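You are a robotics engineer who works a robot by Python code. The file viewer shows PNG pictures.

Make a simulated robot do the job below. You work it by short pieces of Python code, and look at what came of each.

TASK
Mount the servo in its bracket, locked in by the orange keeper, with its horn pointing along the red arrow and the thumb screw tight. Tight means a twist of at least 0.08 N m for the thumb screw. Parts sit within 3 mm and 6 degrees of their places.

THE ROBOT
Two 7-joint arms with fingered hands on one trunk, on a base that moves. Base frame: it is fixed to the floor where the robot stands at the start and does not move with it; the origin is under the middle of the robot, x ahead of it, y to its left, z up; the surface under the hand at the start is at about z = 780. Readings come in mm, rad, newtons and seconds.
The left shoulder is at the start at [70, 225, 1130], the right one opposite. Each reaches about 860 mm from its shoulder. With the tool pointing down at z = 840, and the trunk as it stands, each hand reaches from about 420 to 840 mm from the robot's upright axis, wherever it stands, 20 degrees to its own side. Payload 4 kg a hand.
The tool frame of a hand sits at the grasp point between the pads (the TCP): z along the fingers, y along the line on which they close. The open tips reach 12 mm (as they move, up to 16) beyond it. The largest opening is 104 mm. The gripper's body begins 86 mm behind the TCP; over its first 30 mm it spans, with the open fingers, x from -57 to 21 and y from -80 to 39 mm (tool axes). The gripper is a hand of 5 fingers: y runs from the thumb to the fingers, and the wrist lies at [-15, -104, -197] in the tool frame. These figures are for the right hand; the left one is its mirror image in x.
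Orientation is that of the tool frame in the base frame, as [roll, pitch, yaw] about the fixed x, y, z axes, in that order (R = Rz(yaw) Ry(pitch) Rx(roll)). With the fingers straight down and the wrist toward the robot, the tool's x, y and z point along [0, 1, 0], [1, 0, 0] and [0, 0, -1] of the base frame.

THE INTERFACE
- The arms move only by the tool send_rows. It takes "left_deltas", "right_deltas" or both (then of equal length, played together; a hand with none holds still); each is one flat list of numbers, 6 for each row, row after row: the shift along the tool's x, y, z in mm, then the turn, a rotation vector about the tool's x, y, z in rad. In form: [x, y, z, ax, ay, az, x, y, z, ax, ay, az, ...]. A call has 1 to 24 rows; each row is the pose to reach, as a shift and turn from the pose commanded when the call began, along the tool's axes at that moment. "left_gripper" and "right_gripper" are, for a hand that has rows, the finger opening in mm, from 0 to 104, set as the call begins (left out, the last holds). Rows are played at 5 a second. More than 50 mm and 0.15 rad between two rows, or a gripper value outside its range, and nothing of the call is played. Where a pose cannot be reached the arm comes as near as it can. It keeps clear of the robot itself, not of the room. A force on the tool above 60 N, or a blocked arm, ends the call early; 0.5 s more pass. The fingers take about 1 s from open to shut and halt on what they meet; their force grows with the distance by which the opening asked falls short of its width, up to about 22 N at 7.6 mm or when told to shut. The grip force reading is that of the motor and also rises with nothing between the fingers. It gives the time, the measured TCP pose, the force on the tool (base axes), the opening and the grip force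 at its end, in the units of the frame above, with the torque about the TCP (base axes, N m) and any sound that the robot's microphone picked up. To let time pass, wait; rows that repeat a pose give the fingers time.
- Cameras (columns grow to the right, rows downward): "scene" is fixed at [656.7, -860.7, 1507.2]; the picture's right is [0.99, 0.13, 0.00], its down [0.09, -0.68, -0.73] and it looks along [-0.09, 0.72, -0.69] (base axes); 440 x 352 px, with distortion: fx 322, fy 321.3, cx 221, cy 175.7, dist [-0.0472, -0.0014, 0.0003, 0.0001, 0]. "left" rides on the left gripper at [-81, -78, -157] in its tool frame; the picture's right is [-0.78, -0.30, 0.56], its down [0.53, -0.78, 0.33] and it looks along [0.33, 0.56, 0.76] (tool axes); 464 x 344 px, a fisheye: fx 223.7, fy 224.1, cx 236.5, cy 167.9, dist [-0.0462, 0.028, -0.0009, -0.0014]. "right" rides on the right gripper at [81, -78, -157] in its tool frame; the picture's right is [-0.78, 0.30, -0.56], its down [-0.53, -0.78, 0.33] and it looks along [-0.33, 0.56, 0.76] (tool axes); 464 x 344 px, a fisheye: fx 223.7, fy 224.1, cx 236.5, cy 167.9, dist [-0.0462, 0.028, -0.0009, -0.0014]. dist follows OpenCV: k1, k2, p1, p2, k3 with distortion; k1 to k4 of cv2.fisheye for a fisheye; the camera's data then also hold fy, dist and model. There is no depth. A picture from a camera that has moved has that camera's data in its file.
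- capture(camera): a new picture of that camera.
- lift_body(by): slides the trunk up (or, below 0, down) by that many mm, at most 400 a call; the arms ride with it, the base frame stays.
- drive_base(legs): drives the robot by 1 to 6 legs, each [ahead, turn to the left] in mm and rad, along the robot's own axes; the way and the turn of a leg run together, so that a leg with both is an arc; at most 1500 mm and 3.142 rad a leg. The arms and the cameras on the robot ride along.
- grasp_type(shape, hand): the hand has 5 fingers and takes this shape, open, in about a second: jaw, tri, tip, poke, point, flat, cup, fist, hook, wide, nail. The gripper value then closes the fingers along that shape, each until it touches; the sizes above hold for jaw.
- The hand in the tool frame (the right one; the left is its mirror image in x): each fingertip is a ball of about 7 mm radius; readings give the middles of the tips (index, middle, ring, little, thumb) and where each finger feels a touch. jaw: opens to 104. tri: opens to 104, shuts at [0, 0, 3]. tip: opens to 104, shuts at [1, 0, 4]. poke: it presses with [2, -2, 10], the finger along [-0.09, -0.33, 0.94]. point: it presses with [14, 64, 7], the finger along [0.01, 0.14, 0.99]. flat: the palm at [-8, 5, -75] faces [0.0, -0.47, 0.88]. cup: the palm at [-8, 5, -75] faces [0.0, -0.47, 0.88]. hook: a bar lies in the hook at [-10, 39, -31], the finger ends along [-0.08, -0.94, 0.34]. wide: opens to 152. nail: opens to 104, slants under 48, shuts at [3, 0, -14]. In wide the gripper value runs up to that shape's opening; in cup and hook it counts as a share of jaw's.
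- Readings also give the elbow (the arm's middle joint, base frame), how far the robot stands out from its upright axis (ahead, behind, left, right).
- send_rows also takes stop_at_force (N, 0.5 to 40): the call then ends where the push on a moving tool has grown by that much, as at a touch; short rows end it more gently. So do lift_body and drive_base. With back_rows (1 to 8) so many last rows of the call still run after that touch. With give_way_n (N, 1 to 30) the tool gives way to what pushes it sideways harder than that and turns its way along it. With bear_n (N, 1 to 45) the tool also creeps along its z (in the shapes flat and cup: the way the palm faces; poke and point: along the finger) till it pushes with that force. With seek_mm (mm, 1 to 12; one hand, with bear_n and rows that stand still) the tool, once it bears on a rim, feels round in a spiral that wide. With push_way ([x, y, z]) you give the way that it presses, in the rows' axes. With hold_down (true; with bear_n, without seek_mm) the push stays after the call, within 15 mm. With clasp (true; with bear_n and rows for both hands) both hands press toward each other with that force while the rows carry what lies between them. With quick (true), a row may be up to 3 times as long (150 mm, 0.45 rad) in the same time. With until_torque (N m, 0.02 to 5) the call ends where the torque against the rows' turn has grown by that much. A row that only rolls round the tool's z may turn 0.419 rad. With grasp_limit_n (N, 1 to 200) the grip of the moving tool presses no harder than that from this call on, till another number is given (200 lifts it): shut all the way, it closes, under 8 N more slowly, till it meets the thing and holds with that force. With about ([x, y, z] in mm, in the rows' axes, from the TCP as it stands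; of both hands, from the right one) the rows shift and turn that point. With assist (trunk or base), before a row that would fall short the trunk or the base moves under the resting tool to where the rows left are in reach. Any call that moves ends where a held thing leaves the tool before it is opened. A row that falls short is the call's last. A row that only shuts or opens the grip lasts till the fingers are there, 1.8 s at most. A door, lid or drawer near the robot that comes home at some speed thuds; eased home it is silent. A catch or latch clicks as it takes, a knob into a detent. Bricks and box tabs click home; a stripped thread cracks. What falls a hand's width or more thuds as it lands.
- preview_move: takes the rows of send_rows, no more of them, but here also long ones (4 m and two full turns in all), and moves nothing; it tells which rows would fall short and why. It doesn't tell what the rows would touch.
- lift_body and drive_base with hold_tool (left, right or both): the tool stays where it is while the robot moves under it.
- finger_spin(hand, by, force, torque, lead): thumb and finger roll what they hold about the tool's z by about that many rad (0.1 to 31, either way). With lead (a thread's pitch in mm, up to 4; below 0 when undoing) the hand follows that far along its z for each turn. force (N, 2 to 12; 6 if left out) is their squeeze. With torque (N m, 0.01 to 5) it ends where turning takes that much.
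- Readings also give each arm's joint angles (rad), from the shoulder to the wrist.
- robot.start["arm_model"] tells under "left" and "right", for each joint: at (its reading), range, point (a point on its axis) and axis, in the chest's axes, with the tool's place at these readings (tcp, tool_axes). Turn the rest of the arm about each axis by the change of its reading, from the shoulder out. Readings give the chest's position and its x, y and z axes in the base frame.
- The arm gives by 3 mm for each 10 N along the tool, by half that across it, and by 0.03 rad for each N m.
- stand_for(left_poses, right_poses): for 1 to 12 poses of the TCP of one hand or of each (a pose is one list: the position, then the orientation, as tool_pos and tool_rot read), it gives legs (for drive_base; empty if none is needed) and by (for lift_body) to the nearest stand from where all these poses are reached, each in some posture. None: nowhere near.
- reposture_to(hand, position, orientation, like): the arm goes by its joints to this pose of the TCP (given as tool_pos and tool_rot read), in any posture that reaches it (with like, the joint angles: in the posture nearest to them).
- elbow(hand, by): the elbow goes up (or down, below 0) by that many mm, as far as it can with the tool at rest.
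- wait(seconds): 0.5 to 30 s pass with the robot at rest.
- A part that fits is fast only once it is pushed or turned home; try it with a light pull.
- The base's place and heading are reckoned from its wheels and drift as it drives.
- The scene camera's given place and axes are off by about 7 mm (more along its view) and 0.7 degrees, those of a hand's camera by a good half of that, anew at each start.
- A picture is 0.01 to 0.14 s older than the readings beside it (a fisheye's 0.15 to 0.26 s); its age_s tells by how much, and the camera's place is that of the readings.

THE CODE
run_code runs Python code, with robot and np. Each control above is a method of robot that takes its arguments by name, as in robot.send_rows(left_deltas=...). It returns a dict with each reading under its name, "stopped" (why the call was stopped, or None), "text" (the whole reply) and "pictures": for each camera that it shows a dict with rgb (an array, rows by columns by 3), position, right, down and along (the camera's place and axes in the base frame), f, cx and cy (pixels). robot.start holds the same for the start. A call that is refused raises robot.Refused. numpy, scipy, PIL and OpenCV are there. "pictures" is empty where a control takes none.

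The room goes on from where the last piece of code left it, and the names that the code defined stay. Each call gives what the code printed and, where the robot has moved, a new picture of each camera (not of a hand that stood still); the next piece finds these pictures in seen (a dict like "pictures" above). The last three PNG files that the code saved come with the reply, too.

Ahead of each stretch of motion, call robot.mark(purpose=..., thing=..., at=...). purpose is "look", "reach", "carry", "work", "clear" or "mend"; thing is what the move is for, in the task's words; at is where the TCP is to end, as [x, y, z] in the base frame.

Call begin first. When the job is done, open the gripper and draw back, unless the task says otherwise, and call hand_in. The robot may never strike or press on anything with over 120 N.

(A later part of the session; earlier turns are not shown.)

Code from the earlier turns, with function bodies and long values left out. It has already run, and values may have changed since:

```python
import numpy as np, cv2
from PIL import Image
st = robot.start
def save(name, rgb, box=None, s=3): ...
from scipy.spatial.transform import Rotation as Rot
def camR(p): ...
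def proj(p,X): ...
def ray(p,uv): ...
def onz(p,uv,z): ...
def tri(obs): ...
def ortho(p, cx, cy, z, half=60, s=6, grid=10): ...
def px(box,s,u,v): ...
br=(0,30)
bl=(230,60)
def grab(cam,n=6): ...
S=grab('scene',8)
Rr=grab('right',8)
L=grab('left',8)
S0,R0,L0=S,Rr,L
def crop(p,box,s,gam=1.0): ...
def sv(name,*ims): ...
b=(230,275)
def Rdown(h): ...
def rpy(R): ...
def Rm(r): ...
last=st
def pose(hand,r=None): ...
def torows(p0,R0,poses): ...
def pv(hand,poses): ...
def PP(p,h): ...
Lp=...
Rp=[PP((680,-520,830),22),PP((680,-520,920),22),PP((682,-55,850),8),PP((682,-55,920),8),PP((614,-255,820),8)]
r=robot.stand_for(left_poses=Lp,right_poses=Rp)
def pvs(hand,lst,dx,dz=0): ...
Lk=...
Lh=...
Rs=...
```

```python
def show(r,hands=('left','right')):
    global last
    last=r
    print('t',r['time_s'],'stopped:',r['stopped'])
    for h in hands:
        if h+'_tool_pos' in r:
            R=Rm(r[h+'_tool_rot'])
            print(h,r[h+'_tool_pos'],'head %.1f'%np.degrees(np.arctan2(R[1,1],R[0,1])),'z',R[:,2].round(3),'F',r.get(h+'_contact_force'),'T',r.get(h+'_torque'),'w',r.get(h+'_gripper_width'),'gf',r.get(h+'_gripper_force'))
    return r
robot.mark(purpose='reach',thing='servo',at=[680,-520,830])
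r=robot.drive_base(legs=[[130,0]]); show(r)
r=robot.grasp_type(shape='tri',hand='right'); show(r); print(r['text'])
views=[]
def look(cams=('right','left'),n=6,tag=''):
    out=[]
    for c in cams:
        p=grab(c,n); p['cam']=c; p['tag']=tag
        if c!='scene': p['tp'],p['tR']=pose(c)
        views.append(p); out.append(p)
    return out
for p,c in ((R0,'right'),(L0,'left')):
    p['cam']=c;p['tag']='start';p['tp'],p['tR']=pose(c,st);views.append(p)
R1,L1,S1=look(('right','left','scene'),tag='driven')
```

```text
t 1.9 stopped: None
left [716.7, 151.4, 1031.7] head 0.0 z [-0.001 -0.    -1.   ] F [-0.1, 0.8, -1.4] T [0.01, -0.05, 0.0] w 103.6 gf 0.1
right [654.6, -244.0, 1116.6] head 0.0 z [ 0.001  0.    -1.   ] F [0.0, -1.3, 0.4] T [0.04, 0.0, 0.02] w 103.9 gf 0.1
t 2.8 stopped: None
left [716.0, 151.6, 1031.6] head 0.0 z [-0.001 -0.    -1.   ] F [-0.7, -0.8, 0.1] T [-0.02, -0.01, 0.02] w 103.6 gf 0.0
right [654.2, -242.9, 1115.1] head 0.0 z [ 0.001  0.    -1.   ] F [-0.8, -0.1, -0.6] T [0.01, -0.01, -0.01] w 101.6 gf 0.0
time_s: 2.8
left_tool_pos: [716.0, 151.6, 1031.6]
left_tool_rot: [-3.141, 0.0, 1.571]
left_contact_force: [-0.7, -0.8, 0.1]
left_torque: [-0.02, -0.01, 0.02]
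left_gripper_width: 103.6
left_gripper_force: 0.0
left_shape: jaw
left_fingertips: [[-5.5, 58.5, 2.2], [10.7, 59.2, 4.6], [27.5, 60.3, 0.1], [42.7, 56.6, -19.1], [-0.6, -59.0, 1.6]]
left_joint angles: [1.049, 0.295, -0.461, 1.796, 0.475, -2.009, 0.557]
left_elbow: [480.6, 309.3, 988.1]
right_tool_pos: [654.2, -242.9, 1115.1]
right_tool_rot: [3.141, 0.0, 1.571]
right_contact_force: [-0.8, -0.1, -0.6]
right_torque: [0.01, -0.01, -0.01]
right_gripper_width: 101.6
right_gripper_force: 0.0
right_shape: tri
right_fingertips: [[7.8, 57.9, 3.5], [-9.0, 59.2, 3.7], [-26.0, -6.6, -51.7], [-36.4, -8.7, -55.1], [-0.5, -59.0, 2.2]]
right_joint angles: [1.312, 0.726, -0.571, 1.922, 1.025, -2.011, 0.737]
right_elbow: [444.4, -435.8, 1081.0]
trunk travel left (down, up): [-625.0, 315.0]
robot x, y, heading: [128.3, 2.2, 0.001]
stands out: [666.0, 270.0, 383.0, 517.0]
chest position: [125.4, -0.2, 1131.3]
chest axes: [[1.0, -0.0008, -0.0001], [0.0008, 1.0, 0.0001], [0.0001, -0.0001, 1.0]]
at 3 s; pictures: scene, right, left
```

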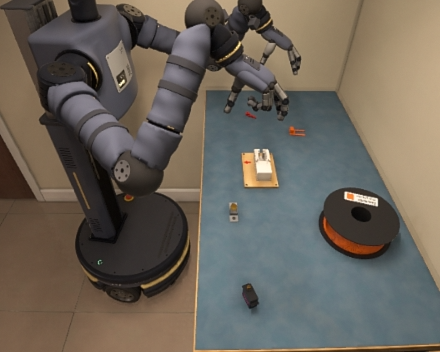

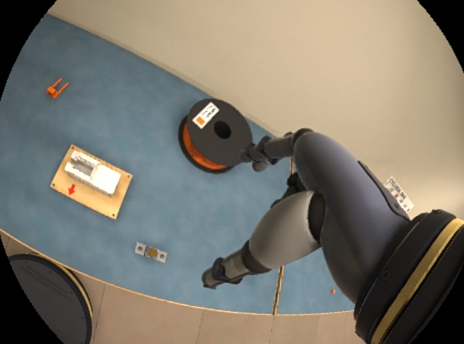

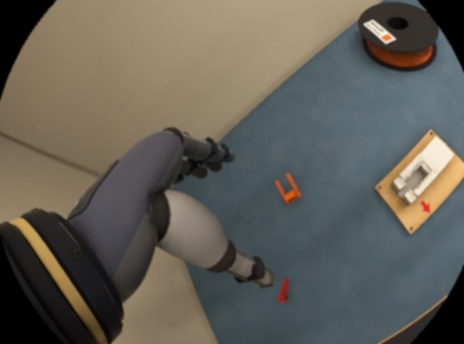

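```python
from scipy.spatial.transform import Slerp
from scipy.interpolate import PchipInterpolator
cmd={'left':(np.array([716.3,151.5,1031.7]),Rdown(0)),'right':(np.array([654.4,-243.5,1115.9]),Rdown(0))}
def path(hand,wps,n=None,step=40,astep=0.13,ease=True):
    P=[cmd[hand][0]]+[np.array(w[0],float) for w in wps]
    Rs=[cmd[hand][1]]+[(Rdown(w[1]) if np.isscalar(w[1]) else w[1]) for w in wps]
    d=[max(np.linalg.norm(P[i+1]-P[i])/step,Rot.from_matrix(Rs[i].T@Rs[i+1]).magnitude()/astep,1e-3) for i in range(len(wps))]
    s=np.r_[0,np.cumsum(d)]
    if n is None: n=int(np.ceil(s[-1]*(1.15 if ease else 1)-1e-6))
    n=max(n,1)
    t=np.arange(1,n+1)/n
    if ease and n>3:
        w=np.ones(n); w[0]=0.6; w[-1]=0.45; w[-2]=0.85; t=np.cumsum(w)/w.sum()
    t=np.minimum(t*s[-1],s[-1])
    f=PchipInterpolator(s,np.array(P)) if len(P)>2 else (lambda x: P[0]+(P[1]-P[0])*x/s[-1])
    sl=Slerp(s,Rot.from_matrix(np.array(Rs)))
    return [(np.array(f(x)),sl(x).as_matrix()) for x in t]
def play(paths,preview=False,**kw):
    a={h+'_deltas':torows(*cmd[h],ps) for h,ps in paths.items()}
    if preview: return robot.preview_move(**a)['text']
    r=robot.send_rows(**a,**kw)
    for h,ps in paths.items():
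        cmd[h]=ps[-1] if r['stopped'] is None and not any(k in kw for k in ('bear_n','give_way_n')) else pose(h,r)
    show(r,tuple(paths))
    for h in paths: print('   meas-cmd',(pose(h,r)[0]-cmd[h][0]).round(1),Rot.from_matrix(pose(h,r)[1]@cmd[h][1].T).as_rotvec().round(4))
    return r
pr=path('right',[((681,-520,905),22)],n=14); pl=path('left',[((787,155,890),-88)],n=14)
print(play({'right':pr,'left':pl},preview=True))
r=robot.grasp_type(shape='tip',hand='left'); print(r['left_fingertips'])
robot.mark(purpose='reach',thing='servo',at=[681,-520,905])
r=play({'right':pr,'left':pl},right_gripper=46,left_gripper=44)
print(r['text'])
R2,L2=look(tag='hover servo/keeper')
sv('a.png',crop(R2,(0,0,464,344),3,0.7))
sv('b.png',crop(L2,(0,0,464,344),3,1))
```

```text
every row is in reach
left fingertips at the last pose, as now bent (base frame): [[782.0, 97.0, 887.0], [799.0, 96.0, 886.0], [816.0, 96.0, 890.0], [831.0, 99.0, 909.0], [784.0, 214.0, 888.0]]
right fingertips at the last pose, as now bent (base frame): [[731.0, -491.0, 902.0], [739.0, -507.0, 901.0], [684.0, -546.0, 957.0], [686.0, -557.0, 960.0], [626.0, -542.0, 903.0]]
[[0.3, 58.1, 2.4], [9.8, -4.5, -43.3], [24.7, -7.2, -51.2], [35.3, -9.6, -54.8], [-0.6, -59.0, 1.6]]
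t 7.2 stopped: None
right [677.3, -519.9, 904.1] head 22.0 z [-0.001  0.003 -1.   ] F [0.1, 0.2, 0.5] T [-0.01, 0.02, 0.03] w 45.8 gf 0.1
left [784.6, 155.2, 890.5] head -88.2 z [-0.003 -0.001 -1.   ] F [0.7, 0.0, 0.1] T [0.0, 0.01, -0.04] w 44.3 gf 0.1
   meas-cmd [-3.7  0.1 -0.9] [0.003  0.0006 0.0002]
   meas-cmd [-2.4  0.2  0.5] [-0.0007  0.003  -0.0029]
time_s: 7.2
left_tool_pos: [784.6, 155.2, 890.5]
left_tool_rot: [3.141, 0.003, 0.032]
left_contact_force: [0.7, 0.0, 0.1]
left_torque: [0.0, 0.01, -0.04]
left_gripper_width: 44.3
left_gripper_force: 0.1
left_shape: tip
left_fingertips: [[-0.2, 28.4, 4.0], [9.3, -3.5, -46.4], [25.0, -7.7, -55.3], [37.4, -8.4, -61.9], [0.1, -30.0, 2.8]]
left_joint angles: [1.173, 0.281, -0.567, 0.815, 1.285, -1.658, -1.227]
left_elbow: [497.5, 304.8, 1019.3]
right_tool_pos: [677.3, -519.9, 904.1]
right_tool_rot: [3.141, -0.003, 1.955]
right_contact_force: [0.1, 0.2, 0.5]
right_torque: [-0.01, 0.02, 0.03]
right_gripper_width: 45.8
right_gripper_force: 0.1
right_shape: tri
right_fingertips: [[8.9, 30.3, 4.1], [-8.7, 30.7, 4.3], [-25.1, -7.0, -56.1], [-35.6, -7.0, -61.7], [-0.1, -31.0, 3.3]]
right_joint angles: [0.756, 1.279, -0.586, 1.356, 1.611, -1.124, -0.48]
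right_elbow: [280.2, -539.7, 1063.2]
left joints allow a turn about the tool's z of: [0.349, -2.618]
right joints allow a turn about the tool's z of: [3.316, -1.222]
trunk travel left (down, up): [-625.0, 315.0]
robot x, y, heading: [128.3, 2.2, 0.001]
stands out: [722.0, 270.0, 378.0, 623.0]
chest position: [125.5, -0.9, 1129.4]
chest axes: [[1.0, -0.0008, -0.0002], [0.0008, 1.0, 0.0002], [0.0002, -0.0002, 1.0]]
at 7 s; pictures: scene, right, left, a.png, b.png
```

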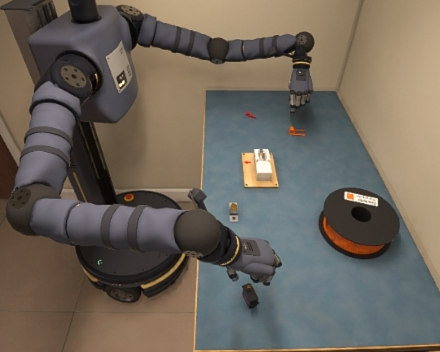

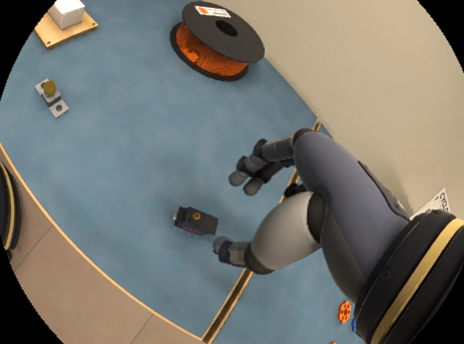

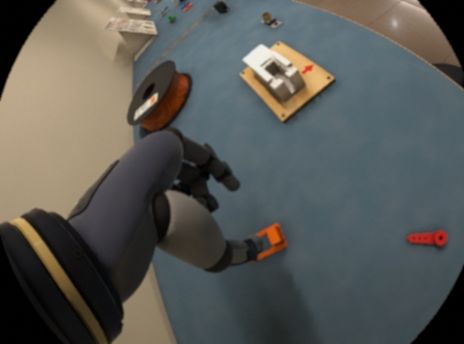

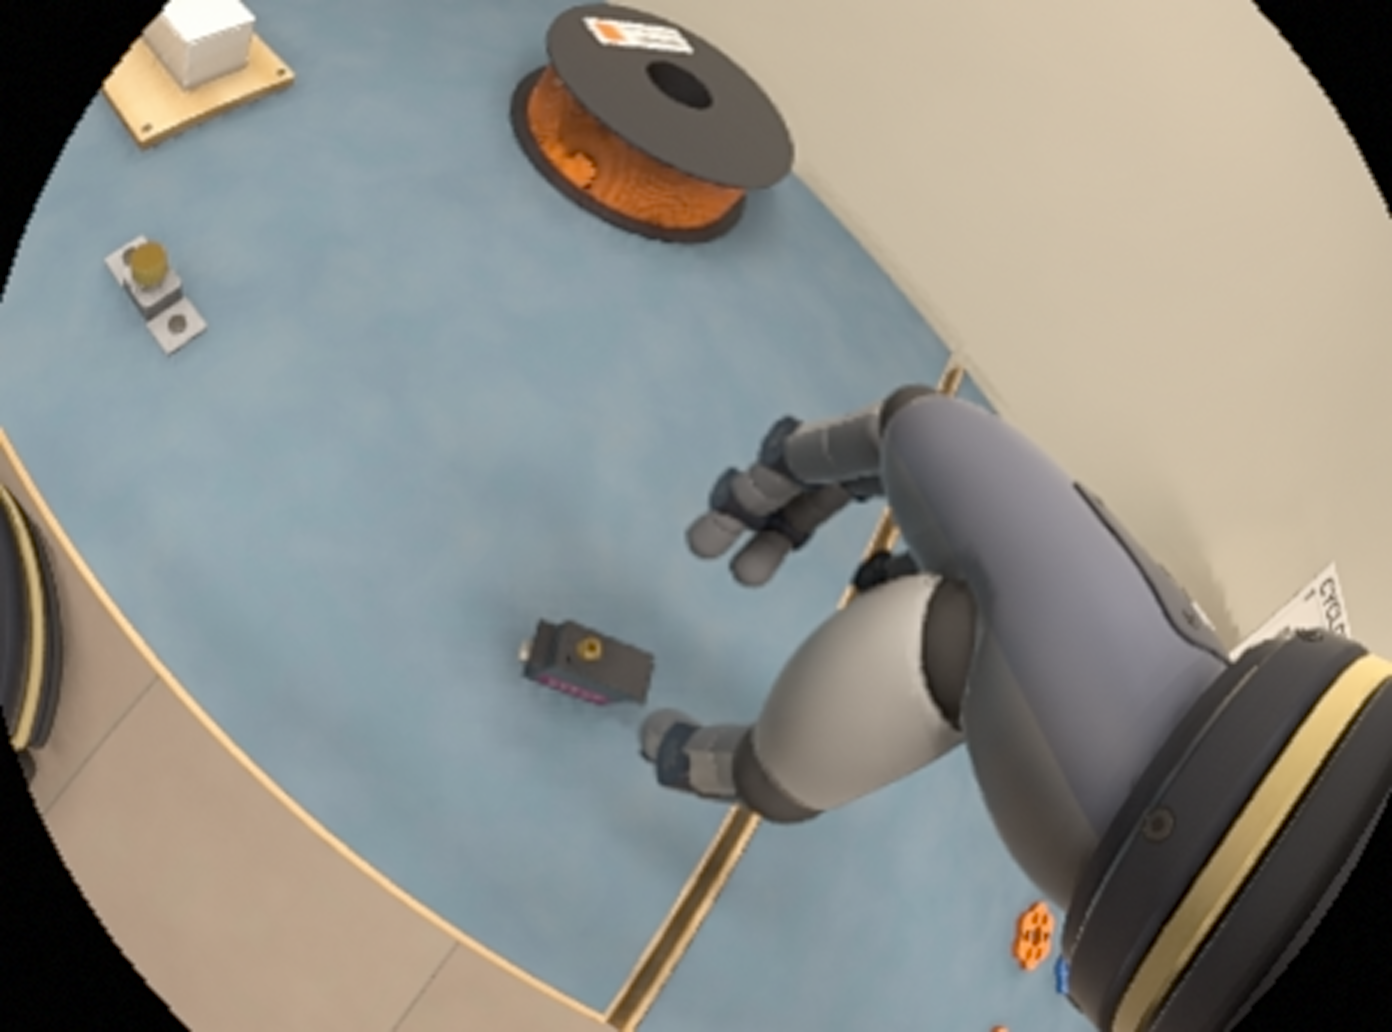

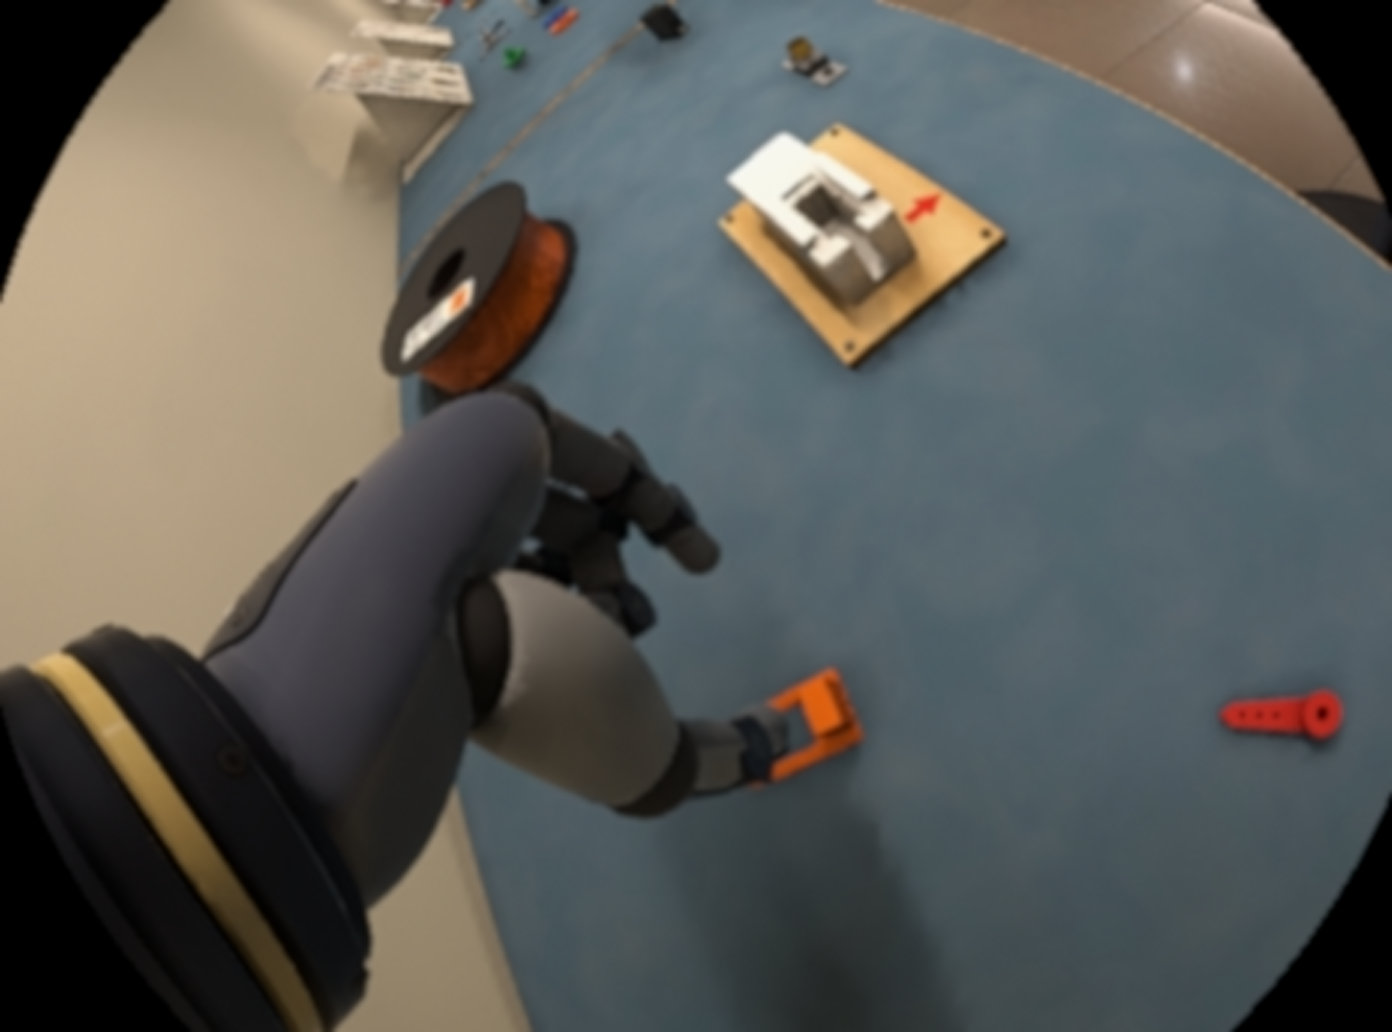

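```python
def zoom(p,c,half,s,gam=1.0,pts=None,lines=None,grid=True):
    x0=int(round(c[0]))-half; y0=int(round(c[1]))-half
    a=np.pad(p['rgbf'],((200,200),(200,200),(0,0)))[y0+200:y0+200+2*half,x0+200:x0+200+2*half]
    a=cv2.resize(a,None,fx=s,fy=s,interpolation=cv2.INTER_CUBIC)
    im=np.ascontiguousarray((255*np.clip(a/255,0,1)**gam).astype(np.uint8))
    T=lambda uv:(int(round(((uv[0]-x0+0.5)*s-0.5)*16)),int(round(((uv[1]-y0+0.5)*s-0.5)*16)))
    if grid:
        st_=5 if half<=30 else 10
        for g in range(-(-x0//st_)*st_,x0+2*half,st_):
            q=T((g,y0))[0]//16; cv2.line(im,(q,0),(q,7),(255,255,0),1); cv2.putText(im,str(g),(q-11,18),0,0.36,(255,255,0),1)
        for g in range(-(-y0//st_)*st_,y0+2*half,st_):
            q=T((x0,g))[1]//16; cv2.line(im,(0,q),(7,q),(255,255,0),1); cv2.putText(im,str(g),(8,q+4),0,0.36,(255,255,0),1)
    for uv in (pts if pts is not None else []): cv2.circle(im,T(uv),32,(0,255,0),-1,cv2.LINE_AA,4)
    for l in (lines or []):
        col=(0,255,0)
        if isinstance(l,tuple): l,col=l
        for i in range(len(l)-1): cv2.line(im,T(l[i]),T(l[i+1]),col,1,cv2.LINE_AA,4)
    return im
def tipsW(p,tips): return p['tp']+np.asarray(tips,float)@p['tR'].T
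def circ(c,r,n=(0,0,1),k=40):
    n=np.asarray(n,float); n=n/np.linalg.norm(n); a=np.cross(n,[1,0,0.1]); a/=np.linalg.norm(a); b=np.cross(n,a)
    t=np.linspace(0,2*np.pi,k); return np.asarray(c,float)+r*(np.cos(t)[:,None]*a+np.sin(t)[:,None]*b)
def balls(p,tips,r=7):
    return [proj(p,circ(X,r,X-p['position'])) for X in tipsW(p,tips)]
R2['tips']=np.array(last['right_fingertips']);L2['tips']=np.array(last['left_fingertips'])
sv('a.png',zoom(R2,(196,220),30,16,0.55),zoom(R2,(235,212),55,8,0.8,lines=balls(R2,R2['tips'][[0,1,4]])))
sv('b.png',zoom(L2,(268,242),30,14,0.8),zoom(L2,(245,215),55,8,0.6,lines=balls(L2,L2['tips'][[0,4]])))
sv('c.png',zoom(L2,(288,80),50,9,1.5),zoom(R1,(92,182),45,10,2))
for p in views: print(p['cam'],p['tag'],(p['tR'].T@(p['position']-p['tp'])).round(2),(p['tR'].T@camR(p)).T.round(4).tolist())
```

```text
right start [  78.39  -77.61 -157.35] [[-0.7773, 0.2948, -0.5558], [-0.533, -0.7779, 0.3328], [-0.3342, 0.5549, 0.7618]]
left start [ -82.98  -80.31 -157.05] [[-0.7763, -0.2967, 0.5562], [0.5353, -0.7763, 0.3329], [0.333, 0.5561, 0.7615]]
right driven [  80.22  -76.79 -157.95] [[-0.7774, 0.2952, -0.5554], [-0.5329, -0.7781, 0.3324], [-0.334, 0.5544, 0.7623]]
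left driven [ -82.18  -79.01 -156.85] [[-0.7755, -0.2964, 0.5574], [0.536, -0.7757, 0.3333], [0.3336, 0.5572, 0.7604]]
Traceback (most recent call last):
  File "code9", line 30, in <module>
    for p in views: print(p['cam'],p['tag'],(p['tR'].T@(p['position']-p['tp'])).round(2),(p['tR'].T@camR(p)).T.round(4).tolist())
                                             ~^^^^^^
KeyError: 'tR'
at 7 s; pictures: a.png, b.png, c.png
```

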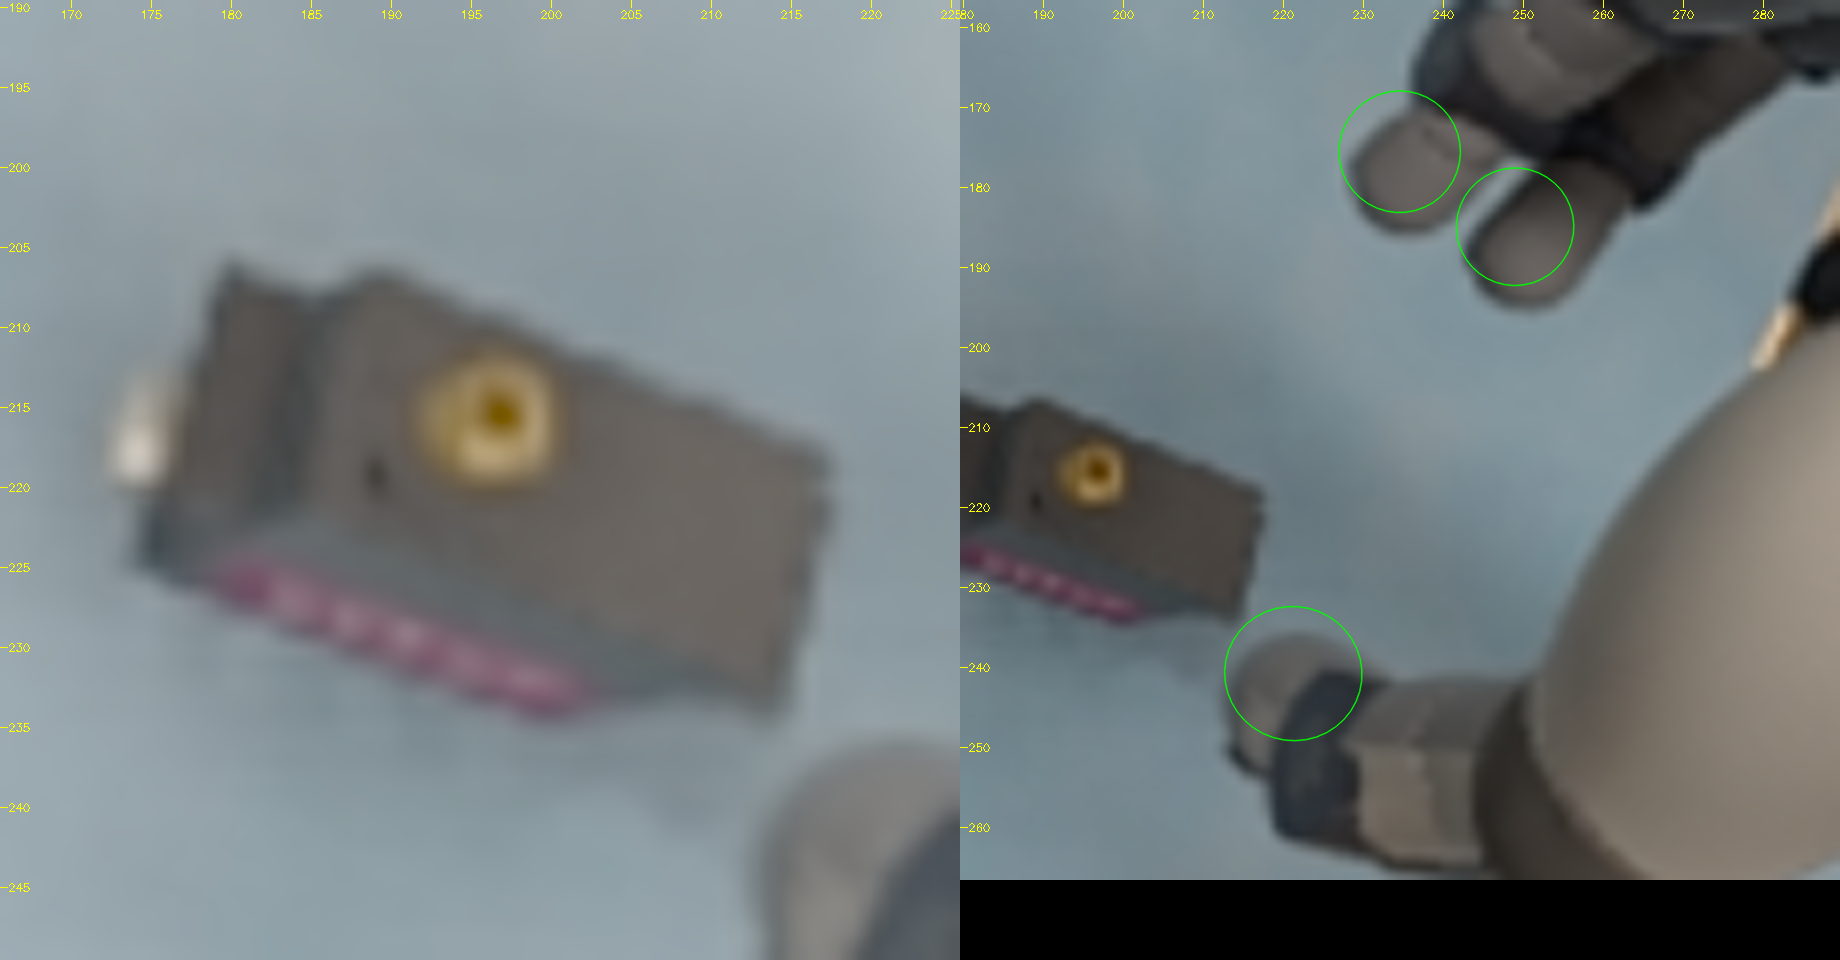

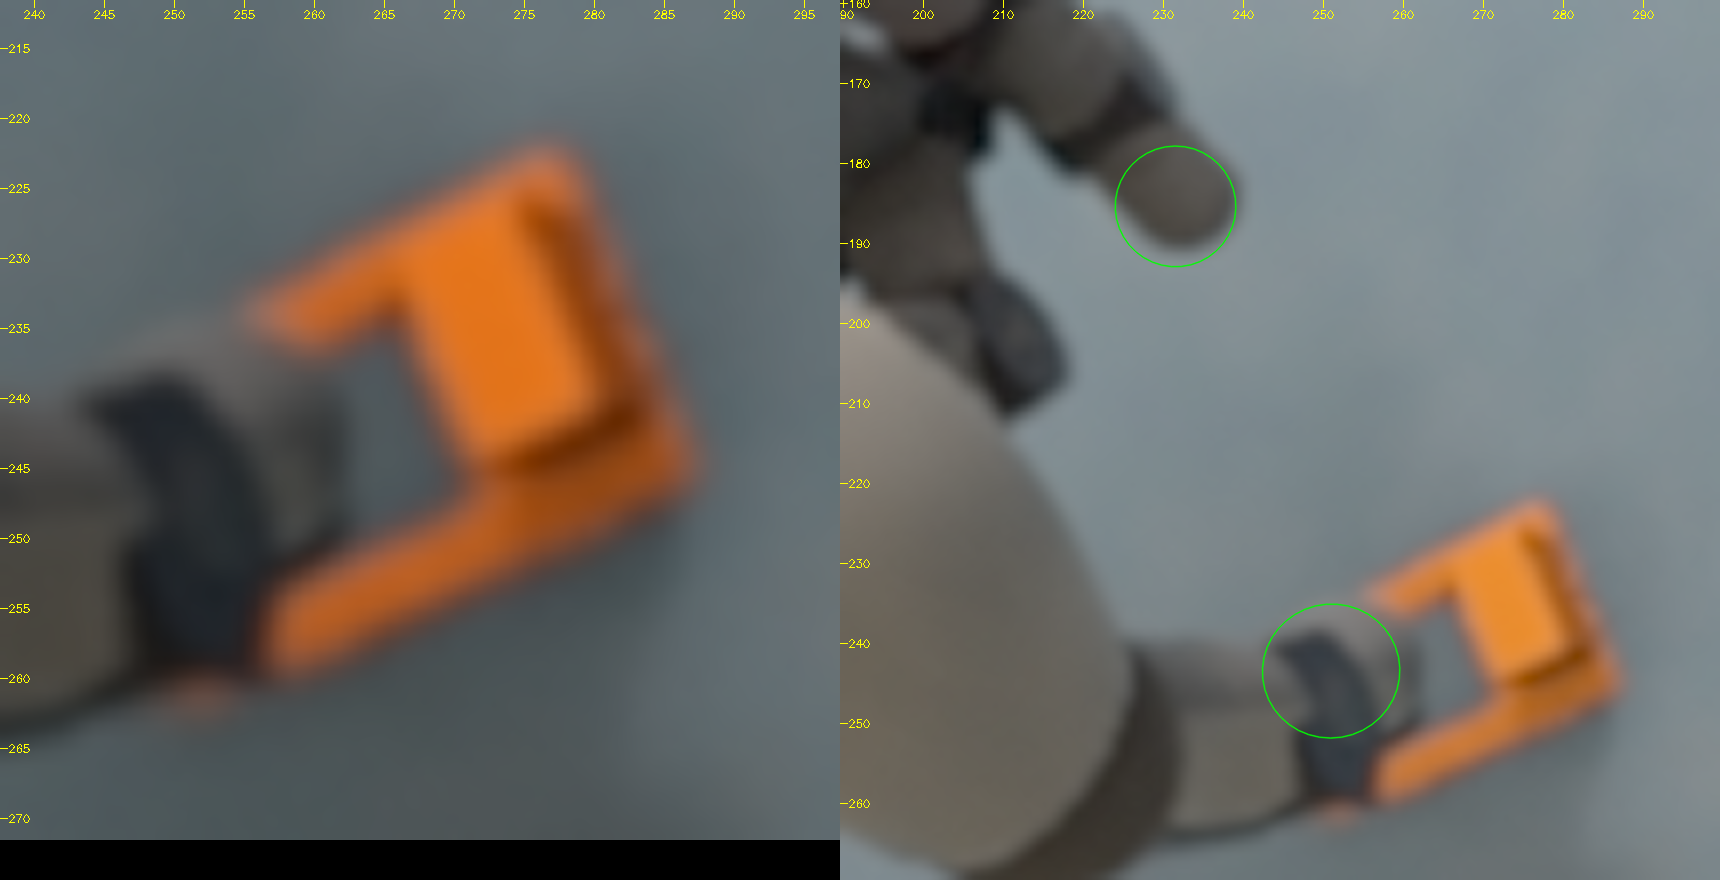

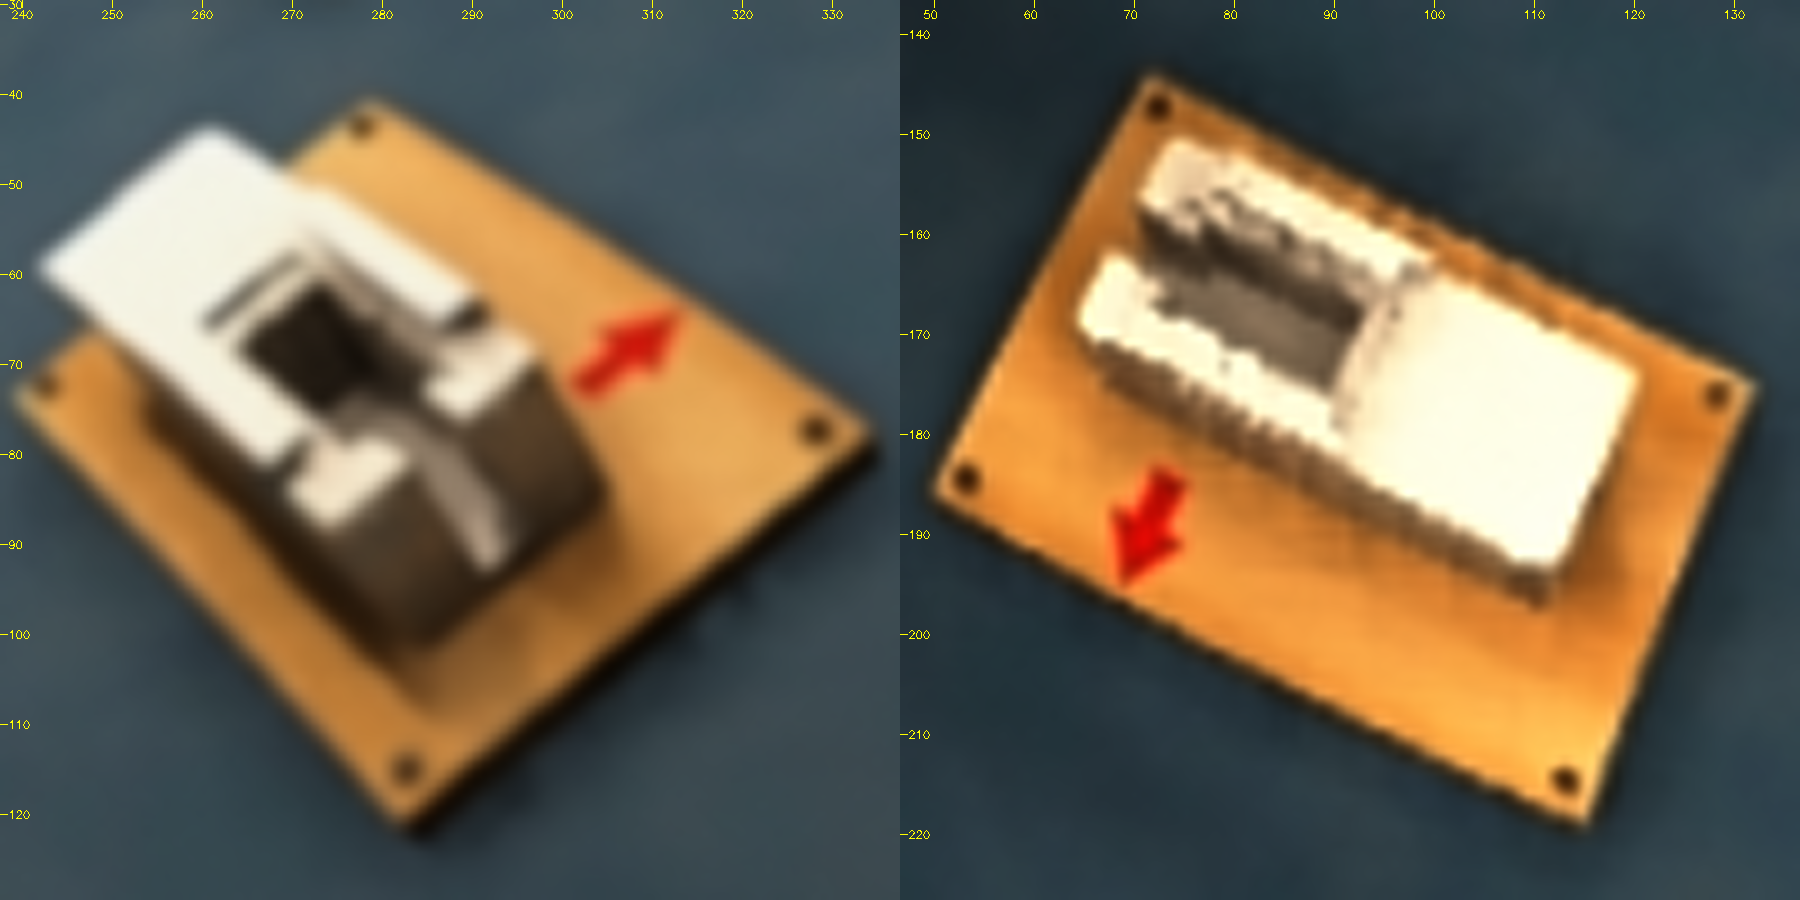

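```python
for i in range(3):
    r=robot.capture(camera='right'); print(r['text'], r['pictures']['right']['position'], list(r.keys()))
for p in views:
    if p['cam']!='scene': print(p['cam'],p['tag'],p['position'],p['tp'],(p['tR'].T@(p['position']-p['tp'])).round(2),(p['tR'].T@camR(p)).T.round(4).tolist())
print(last['pictures'].keys(), [ (k,v['position']) for k,v in last['pictures'].items()],[ (k,v['position']) for k,v in seen.items()])
AM=st['arm_model']
def fk(hand,q,r):
    m=AM[hand]; T=np.eye(4)
    for a,q0,pt,ax in zip(q,m['at'],m['point'],m['axis']):
        R=Rot.from_rotvec(np.array(ax)/np.linalg.norm(ax)*(a-q0)).as_matrix(); M=np.eye(4); M[:3,:3]=R; M[:3,3]=np.array(pt)-R@np.array(pt); T=T@M
    C=np.array(r['chest axes']).T
    return np.array(r['chest position'])+C@(T[:3,:3]@np.array(m['tcp'])+T[:3,3])
for h in ('left','right'): print(h,fk(h,last[h+'_joint angles'],last),last[h+'_tool_pos'])
```

```text
taken [ 574.7 -475.5 1060.3] ['stopped', 'text', 'taken', 'pictures']
taken [ 574.7 -475.5 1060.3] ['stopped', 'text', 'taken', 'pictures']
taken [ 574.7 -475.5 1060.3] ['stopped', 'text', 'taken', 'pictures']
right start [ 450.9 -163.3 1273.6] [ 528.7 -241.6 1116.3] [  78.39  -77.61 -157.35] [[-0.7773, 0.2948, -0.5558], [-0.533, -0.7779, 0.3328], [-0.3342, 0.5549, 0.7618]]
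left start [ 510.3   70.  1189. ] [ 590.5  153.  1031.9] [ -82.98  -80.31 -157.05] [[-0.7763, -0.2967, 0.5562], [0.5353, -0.7763, 0.3329], [0.333, 0.5561, 0.7615]]
right driven [ 577.3 -162.7 1273. ] [ 654.2 -242.9 1115.1] [  80.22  -76.79 -157.95] [[-0.7774, 0.2952, -0.5554], [-0.5329, -0.7781, 0.3324], [-0.334, 0.5544, 0.7623]]
left driven [ 637.1   69.4 1188.5] [ 716.   151.6 1031.6] [ -82.18  -79.01 -156.85] [[-0.7755, -0.2964, 0.5574], [0.536, -0.7757, 0.3333], [0.3336, 0.5572, 0.7604]]
right hover servo/keeper [ 574.7 -475.5 1060.3] [ 677.3 -519.9  904.1] [  80.09  -78.39 -156.01] [[-0.7768, 0.2942, -0.5568], [-0.5336, -0.7771, 0.3337], [-0.3345, 0.5564, 0.7606]]
left hover servo/keeper [ 701.5  227.9 1047.4] [784.6 155.2 890.5] [ -81.2   -75.23 -156.7 ] [[-0.7781, -0.2962, 0.554], [0.5332, -0.7777, 0.333], [0.3322, 0.5545, 0.763]]
dict_keys([]) [] [('scene', array([ 656.7, -860.7, 1507.2])), ('right', array([ 574.7, -475.5, 1060.3])), ('left', array([ 701.5,  227.9, 1047.4]))]
left [784.24493701 153.44032582 891.9967685 ] [784.6, 155.2, 890.5]
right [ 677.17124397 -519.37253372  904.92144617] [677.3, -519.9, 904.1]
at 7 s; pictures: none, as the robot has not moved
```

```python
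from scipy.optimize import least_squares
from scipy.ndimage import gaussian_filter, map_coordinates
NOM={'right':(np.array([81,-78,-157.]),None),'left':(np.array([-81,-78,-157.]),None)}
def _orth(M):
    U,S_,Vt=np.linalg.svd(M); return U@Vt
for c in NOM:
    NOM[c]=(NOM[c][0],_orth(np.mean([p['tR'].T@camR(p) for p in views if p['cam']==c],0)))
def prep(p):
    if 'raw' in p: return
    p['raw']={k:np.array(p[k]) for k in ('position','right','down','along')}
    p.setdefault('obs',{})
    if p['cam']!='scene':
        t,Rc=NOM[p['cam']]
        R2_=camR(p)@Rc.T; R=_orth(R2_+p['tR'])
        p['tp0']=(p['tp']+p['position']-R@t)/2; p['tR0']=R
for p in views: prep(p)
def blob(p,uv,rad,kind='dark',it=4):
    a=p['rgbf']; uv=np.array(uv,float)
    g={'dark':lambda:-a.mean(2),'red':lambda:a[...,0]-a[...,1]*1.0,'darkred':lambda:-a[...,0],'yellow':lambda:(a[...,0]+a[...,1])/2-a[...,2]}[kind]()
    n=int(np.ceil(rad*4)); o=np.arange(-n,n+1)/4; U,V=np.meshgrid(o,o); m=np.hypot(U,V)<=rad
    for i in range(it):
        w=map_coordinates(g,[uv[1]+V,uv[0]+U],order=3,mode='nearest'); lo=np.percentile(w[m],30); hi=w[m].max()
        w=np.clip(w-(lo+0.4*(hi-lo)),0,None)*m; uv=uv+np.array([(w*U).sum(),(w*V).sum()])/w.sum()
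    return uv
LM={'h1':[621.7,-6.2,807],'h2':[642.6,-150.6,807],'h3':[733.7,-137.7,807],'h4':[710.8,6.6,807],'s1':[609.1,-231,802],'s2':[617.3,-281.6,802]}
LM={k:np.array(v,float) for k,v in LM.items()}
V={'S':S1,'R0':R0,'L0':L0,'R1':R1,'L1':L1,'R2':R2,'L2':L2}
use={'S':'h1 h2 h3 s2','R0':'h1 h2 h3 h4 s1 s2','L0':'h1 h2 h4 s1','R1':'h1 h2 h3 h4 s1 s2','L1':'h1 h4 h3','R2':'h2 h3 s2','L2':'h1 h2 h4'}
def findmark(p,X,srch=4,rad=1.8,kind='dark'):
    uv=proj(p,X); a=p['rgbf'].mean(2) if kind=='dark' else p['rgbf'][...,0]
    g=gaussian_filter(a,0.8)-gaussian_filter(a,1.6)
    x,y=np.round(uv).astype(int); w=g[max(y-srch,0):y+srch+1,max(x-srch,0):x+srch+1]; j,i=np.unravel_index(w.argmin(),w.shape)
    return blob(p,(max(x-srch,0)+i,max(y-srch,0)+j),rad,kind)
tiles=[]
for k,s_ in use.items():
    for m in s_.split():
        uv=findmark(V[k],LM[m],srch=2 if m[0]=='h' else 3,rad=1.6 if m[0]=='h' else 2.2); V[k]['obs'][m]=uv
        t=zoom(V[k],uv,8,10,pts=[uv,],grid=False); cv2.putText(t,k+m,(2,12),0,0.45,(255,255,0),1); tiles.append(t)
def sheet(name,tiles,nc=8):
    tiles=tiles+[np.zeros_like(tiles[0])]*((-len(tiles))%nc)
    Image.fromarray(np.vstack([np.hstack(tiles[i:i+nc]) for i in range(0,len(tiles),nc)])).save(name)
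sheet('a.png',tiles)
```

```text
at 7 s; pictures: a.png
```

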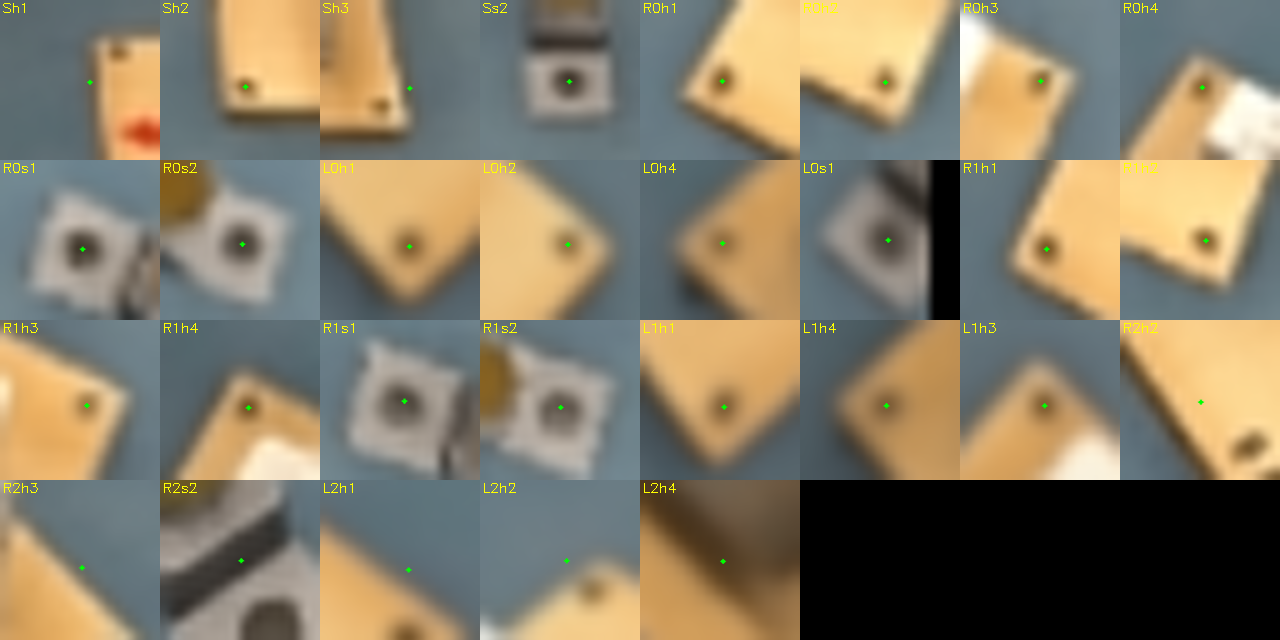

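```python
man={'S':{'h1':(243.3,153.7),'h3':(275.8,184.2)},'R2':{'h2':(48.7,42.3),'h3':(93.3,23.7),'s2':(58.7,107.7)},'L2':{'h1':(328.2,77.3),'h2':(277.7,43.4),'h4':(282.8,115)}}
tiles=[]
for k,d in man.items():
    for m,uv in d.items():
        uv=blob(V[k],uv,1.4 if (k=='S') else (1.8 if m[0]=='h' else 3.5)); V[k]['obs'][m]=uv
        t=zoom(V[k],uv,8,10,pts=[uv,],grid=False); cv2.putText(t,k+m,(2,12),0,0.45,(255,255,0),1); tiles.append(t)
# horn hub hole, arrow centroid
for k,uv in {'R0':px(br,5,88,288),'L0':px(bl,5,152,906),'L1':(282,298),'L2':(440.3,237.8)}.items():
    uv=blob(V[k],uv,1.5 if k!='L2' else 3,'darkred') if k in('R0','L2') else np.array(uv,float)
    if k in('R0','L2'): V[k]['obs']['hub']=uv
    t=zoom(V[k],uv,8,10,pts=[uv,],grid=False); cv2.putText(t,k+'hub',(2,12),0,0.45,(255,255,0),1); tiles.append(t)
for k,uv in {'S':(247.5,162),'R0':(102,144.5),'L0':(388,149.5),'R1':(71.5,189),'L1':(426,207),'L2':(307.5,68.5)}.items():
    uv=blob(V[k],uv,8,'red') if 0 else uv
    a=V[k]['rgbf']; x,y=int(uv[0]),int(uv[1]); w=a[y-9:y+10,x-9:x+10]; g=w[...,1]/(w[...,0]+1); bg=np.median(g[(w[...,0]>w[...,2]*1.3)])
    g=np.clip(bg-g-0.08,0,None); yy,xx=np.mgrid[y-9:y+10,x-9:x+10]; uv=np.array([(g*xx).sum(),(g*yy).sum()])/g.sum(); V[k]['obs']['arrow']=uv
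    t=zoom(V[k],uv,8,10,pts=[uv,],grid=False); cv2.putText(t,k+'arrow',(2,12),0,0.45,(255,255,0),1); tiles.append(t)
sheet('a.png',tiles)
LM['arrow']=np.array([636,-47,807.]); LM['hub']=np.array([616,243,812.]); LM['shaft']=np.array([672,-507,840.])
R2['obs']['shaft']=np.array([196.9,215.4]); S1['obs']['shaft']=px((230,275),16,303,183)
R2['tipobs']=[(0,(235.7,178.4)),(1,(250.6,187.9)),(4,(222.0,244.4))]
L2['tipobs']=[(0,(232.3,183.0))]
CAL={'right':np.zeros(6),'left':np.zeros(6),'scene':np.zeros(6)}
def campose(p,cal,dv,base=np.zeros(3)):
    q=dict(p)
    if p['cam']=='scene':
        pos=p['raw']['position']+cal[:3]; R=Rot.from_rotvec(cal[3:]).as_matrix()@camR(p['raw'])
    else:
        t,Rc=NOM[p['cam']]; tp=p['tp0']+dv[:3]; tR=Rot.from_rotvec(dv[3:]).as_matrix()@p['tR0']
        if p['tag']=='start':
            B=Rot.from_rotvec([0,0,base[2]]).as_matrix(); tp=B@tp+[base[0],base[1],0]; tR=B@tR
        pos=tp+tR@(t+cal[:3]); R=tR@Rot.from_rotvec(cal[3:]).as_matrix()@Rc
        q['tp'],q['tR']=tp,tR
    q['position']=pos; q['right'],q['down'],q['along']=R.T
    return q
HELD={}
def BA(verbose=True,extra=None):
    ks=list(V); names=[m for m in LM if sum(m in V[k]['obs'] for k in ks)>=1]; hn=list(HELD)
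    x0=np.r_[CAL['right'],CAL['left'],CAL['scene'],np.zeros(3),np.concatenate([V[k].get('dv',np.zeros(6)) for k in ks]),np.concatenate([LM[m] for m in names])]
    def unpack(x):
        cal={'right':x[:6],'left':x[6:12],'scene':x[12:18]}; dv=x[21:21+6*len(ks)].reshape(-1,6); X=dict(zip(names,x[21+6*len(ks):].reshape(-1,3))); return cal,x[18:21],dv,X
    def res(x,rep=False):
        cal,base,dv,X=unpack(x); o=[]
        for c in cal: o+=[cal[c][:3]/(2.5 if c!='scene' else 5),cal[c][3:]/(0.005 if c!='scene' else 0.008)]
        o.append(base/[2,2,0.004])
        for i,k in enumerate(ks):
            p=V[k]; q=campose(p,cal[p['cam']],dv[i],base); o+=[dv[i,:3]/0.8,dv[i,3:]/0.0015]
            ms=list(p['obs'])
            if ms:
                e=proj(q,np.array([X[m] for m in ms]))-np.array([p['obs'][m] for m in ms]); sg=np.array([SIG.get(m,0.2) for m in ms]); o.append((e/sg[:,None]).ravel())
                if rep: print(k,{m:np.round(ee,2).tolist() for m,ee in zip(ms,e)},'dv',dv[i,:3].round(1))
            for j,uv in p.get('tipobs',[]):
                e=proj(q,tipsW(q,p['tips'][j]))-uv; o.append(e/0.8)
                if rep: print('   tip',j,e.round(2))
        hs=np.array([X[m][2] for m in ('h1','h2','h3','h4')]); o.append((hs-hs.mean())/0.2); o.append([(X['arrow'][2]-hs.mean())/0.7,(X['s1'][2]-X['s2'][2])/0.2])
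        a,b_,c_,d_=[X[m] for m in ('h1','h2','h3','h4')]; o.append((a+c_-b_-d_)/0.2); o.append([(np.linalg.norm(a-c_)-np.linalg.norm(b_-d_))/0.2])
        for m in names: o.append((X[m]-LM[m])/300)
        if extra: o.append(extra(X))
        return np.concatenate(o)
    s=least_squares(res,x0,x_scale='jac',loss='soft_l1',f_scale=2)
    cal,base,dv,X=unpack(s.x); C=np.linalg.inv(s.jac.T@s.jac); sd=np.sqrt(np.diag(C))
    if verbose: res(s.x,True)
    for c in cal: CAL[c]=cal[c].copy()
    for i,k in enumerate(ks):
        V[k]['dv']=dv[i].copy(); q=campose(V[k],cal[V[k]['cam']],dv[i],base); V[k].update({z:q[z] for z in ('position','right','down','along','tp','tR') if z in q})
    LM.update(X)
    print('cost',round(s.cost,1),'base',base.round(3)); 
    for i,c in enumerate(cal): print(c,cal[c][:3].round(1),cal[c][3:].round(4),'sd',sd[6*i:6*i+3].round(1))
    for m,s_ in zip(names,sd[21+6*len(ks):].reshape(-1,3)): print(m,X[m].round(1),s_.round(1))
SIG={'arrow':0.35,'hub':0.4,'shaft':0.5}
BA()
```

```text
S {'h1': [-0.13, 0.06], 'h2': [0.04, 0.08], 'h3': [0.14, -0.03], 's2': [-0.01, -0.07], 'arrow': [-0.05, -0.1], 'shaft': [-0.13, 0.07]} dv [ 0.  0. -0.]
R0 {'h1': [-0.04, -0.04], 'h2': [-0.06, 0.05], 'h3': [-0.04, 0.09], 'h4': [-0.02, 0.05], 's1': [0.2, -0.01], 's2': [-0.08, -0.11], 'hub': [0.3, 0.03], 'arrow': [-0.04, -0.0]} dv [ 0.1 -0.1 -0.4]
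L0 {'h1': [-0.03, -0.0], 'h2': [0.15, 0.06], 'h4': [-0.0, -0.04], 's1': [-0.14, 0.01], 'arrow': [0.0, -0.06]} dv [ 0.1  0.1 -0.2]
R1 {'h1': [0.12, -0.06], 'h2': [0.1, -0.02], 'h3': [0.06, -0.11], 'h4': [-0.11, -0.03], 's1': [-0.14, 0.14], 's2': [0.02, 0.18], 'arrow': [0.03, -0.06]} dv [-0.2 -0.4  0.4]
L1 {'h1': [-0.1, -0.0], 'h4': [0.05, -0.01], 'h3': [-0.01, -0.03], 'arrow': [-0.02, 0.1]} dv [ 0.2  0.5 -0.1]
R2 {'h2': [-0.02, -0.03], 'h3': [-0.09, -0.0], 's2': [0.07, 0.02], 'shaft': [0.03, -0.07]} dv [0.1 0.1 0. ]
   tip 0 [-0.17 -0.03]
   tip 1 [-0.66 -0.22]
   tip 4 [ 0.25 -0.16]
L2 {'h1': [-0.02, -0.09], 'h2': [0.06, 0.16], 'h4': [-0.01, -0.02], 'hub': [0.11, 0.02], 'arrow': [-0.09, -0.11]} dv [-0.4 -0.2  0.2]
   tip 0 [0.24 0.19]
cost 14.2 base [ 1.321 -0.152 -0.   ]
right [1.9 3.  1.5] [ 0.0034 -0.0061  0.0017] sd [1.1 0.8 1.1]
left [1.  2.9 3.8] [ 0.0002  0.0098 -0.0007] sd [1.2 1.  1.2]
scene [ 2.3 -2.4 -0.4] [-0.0097 -0.0067 -0.0017] sd [3.8 2.8 4.3]
h1 [629.9  -2.5 790.3] [0.8 0.8 1.4]
h2 [ 650.8 -151.   790.4] [0.8 0.8 1.4]
h3 [ 743.  -138.   790.3] [0.8 0.8 1.4]
h4 [722.2  10.5 790.3] [0.8 0.7 1.4]
s1 [ 617.4 -233.7  785.5] [0.9 0.9 1.4]
s2 [ 624.5 -284.5  785.5] [0.9 0.9 1.4]
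arrow [645.3 -43.7 790. ] [0.8 0.8 1.5]
hub [627.4 259.1 792.1] [1.3 1.2 2.4]
shaft [ 679.4 -512.3  832.2] [1.4 1.1 2.5]
at 7 s; pictures: a.png
```

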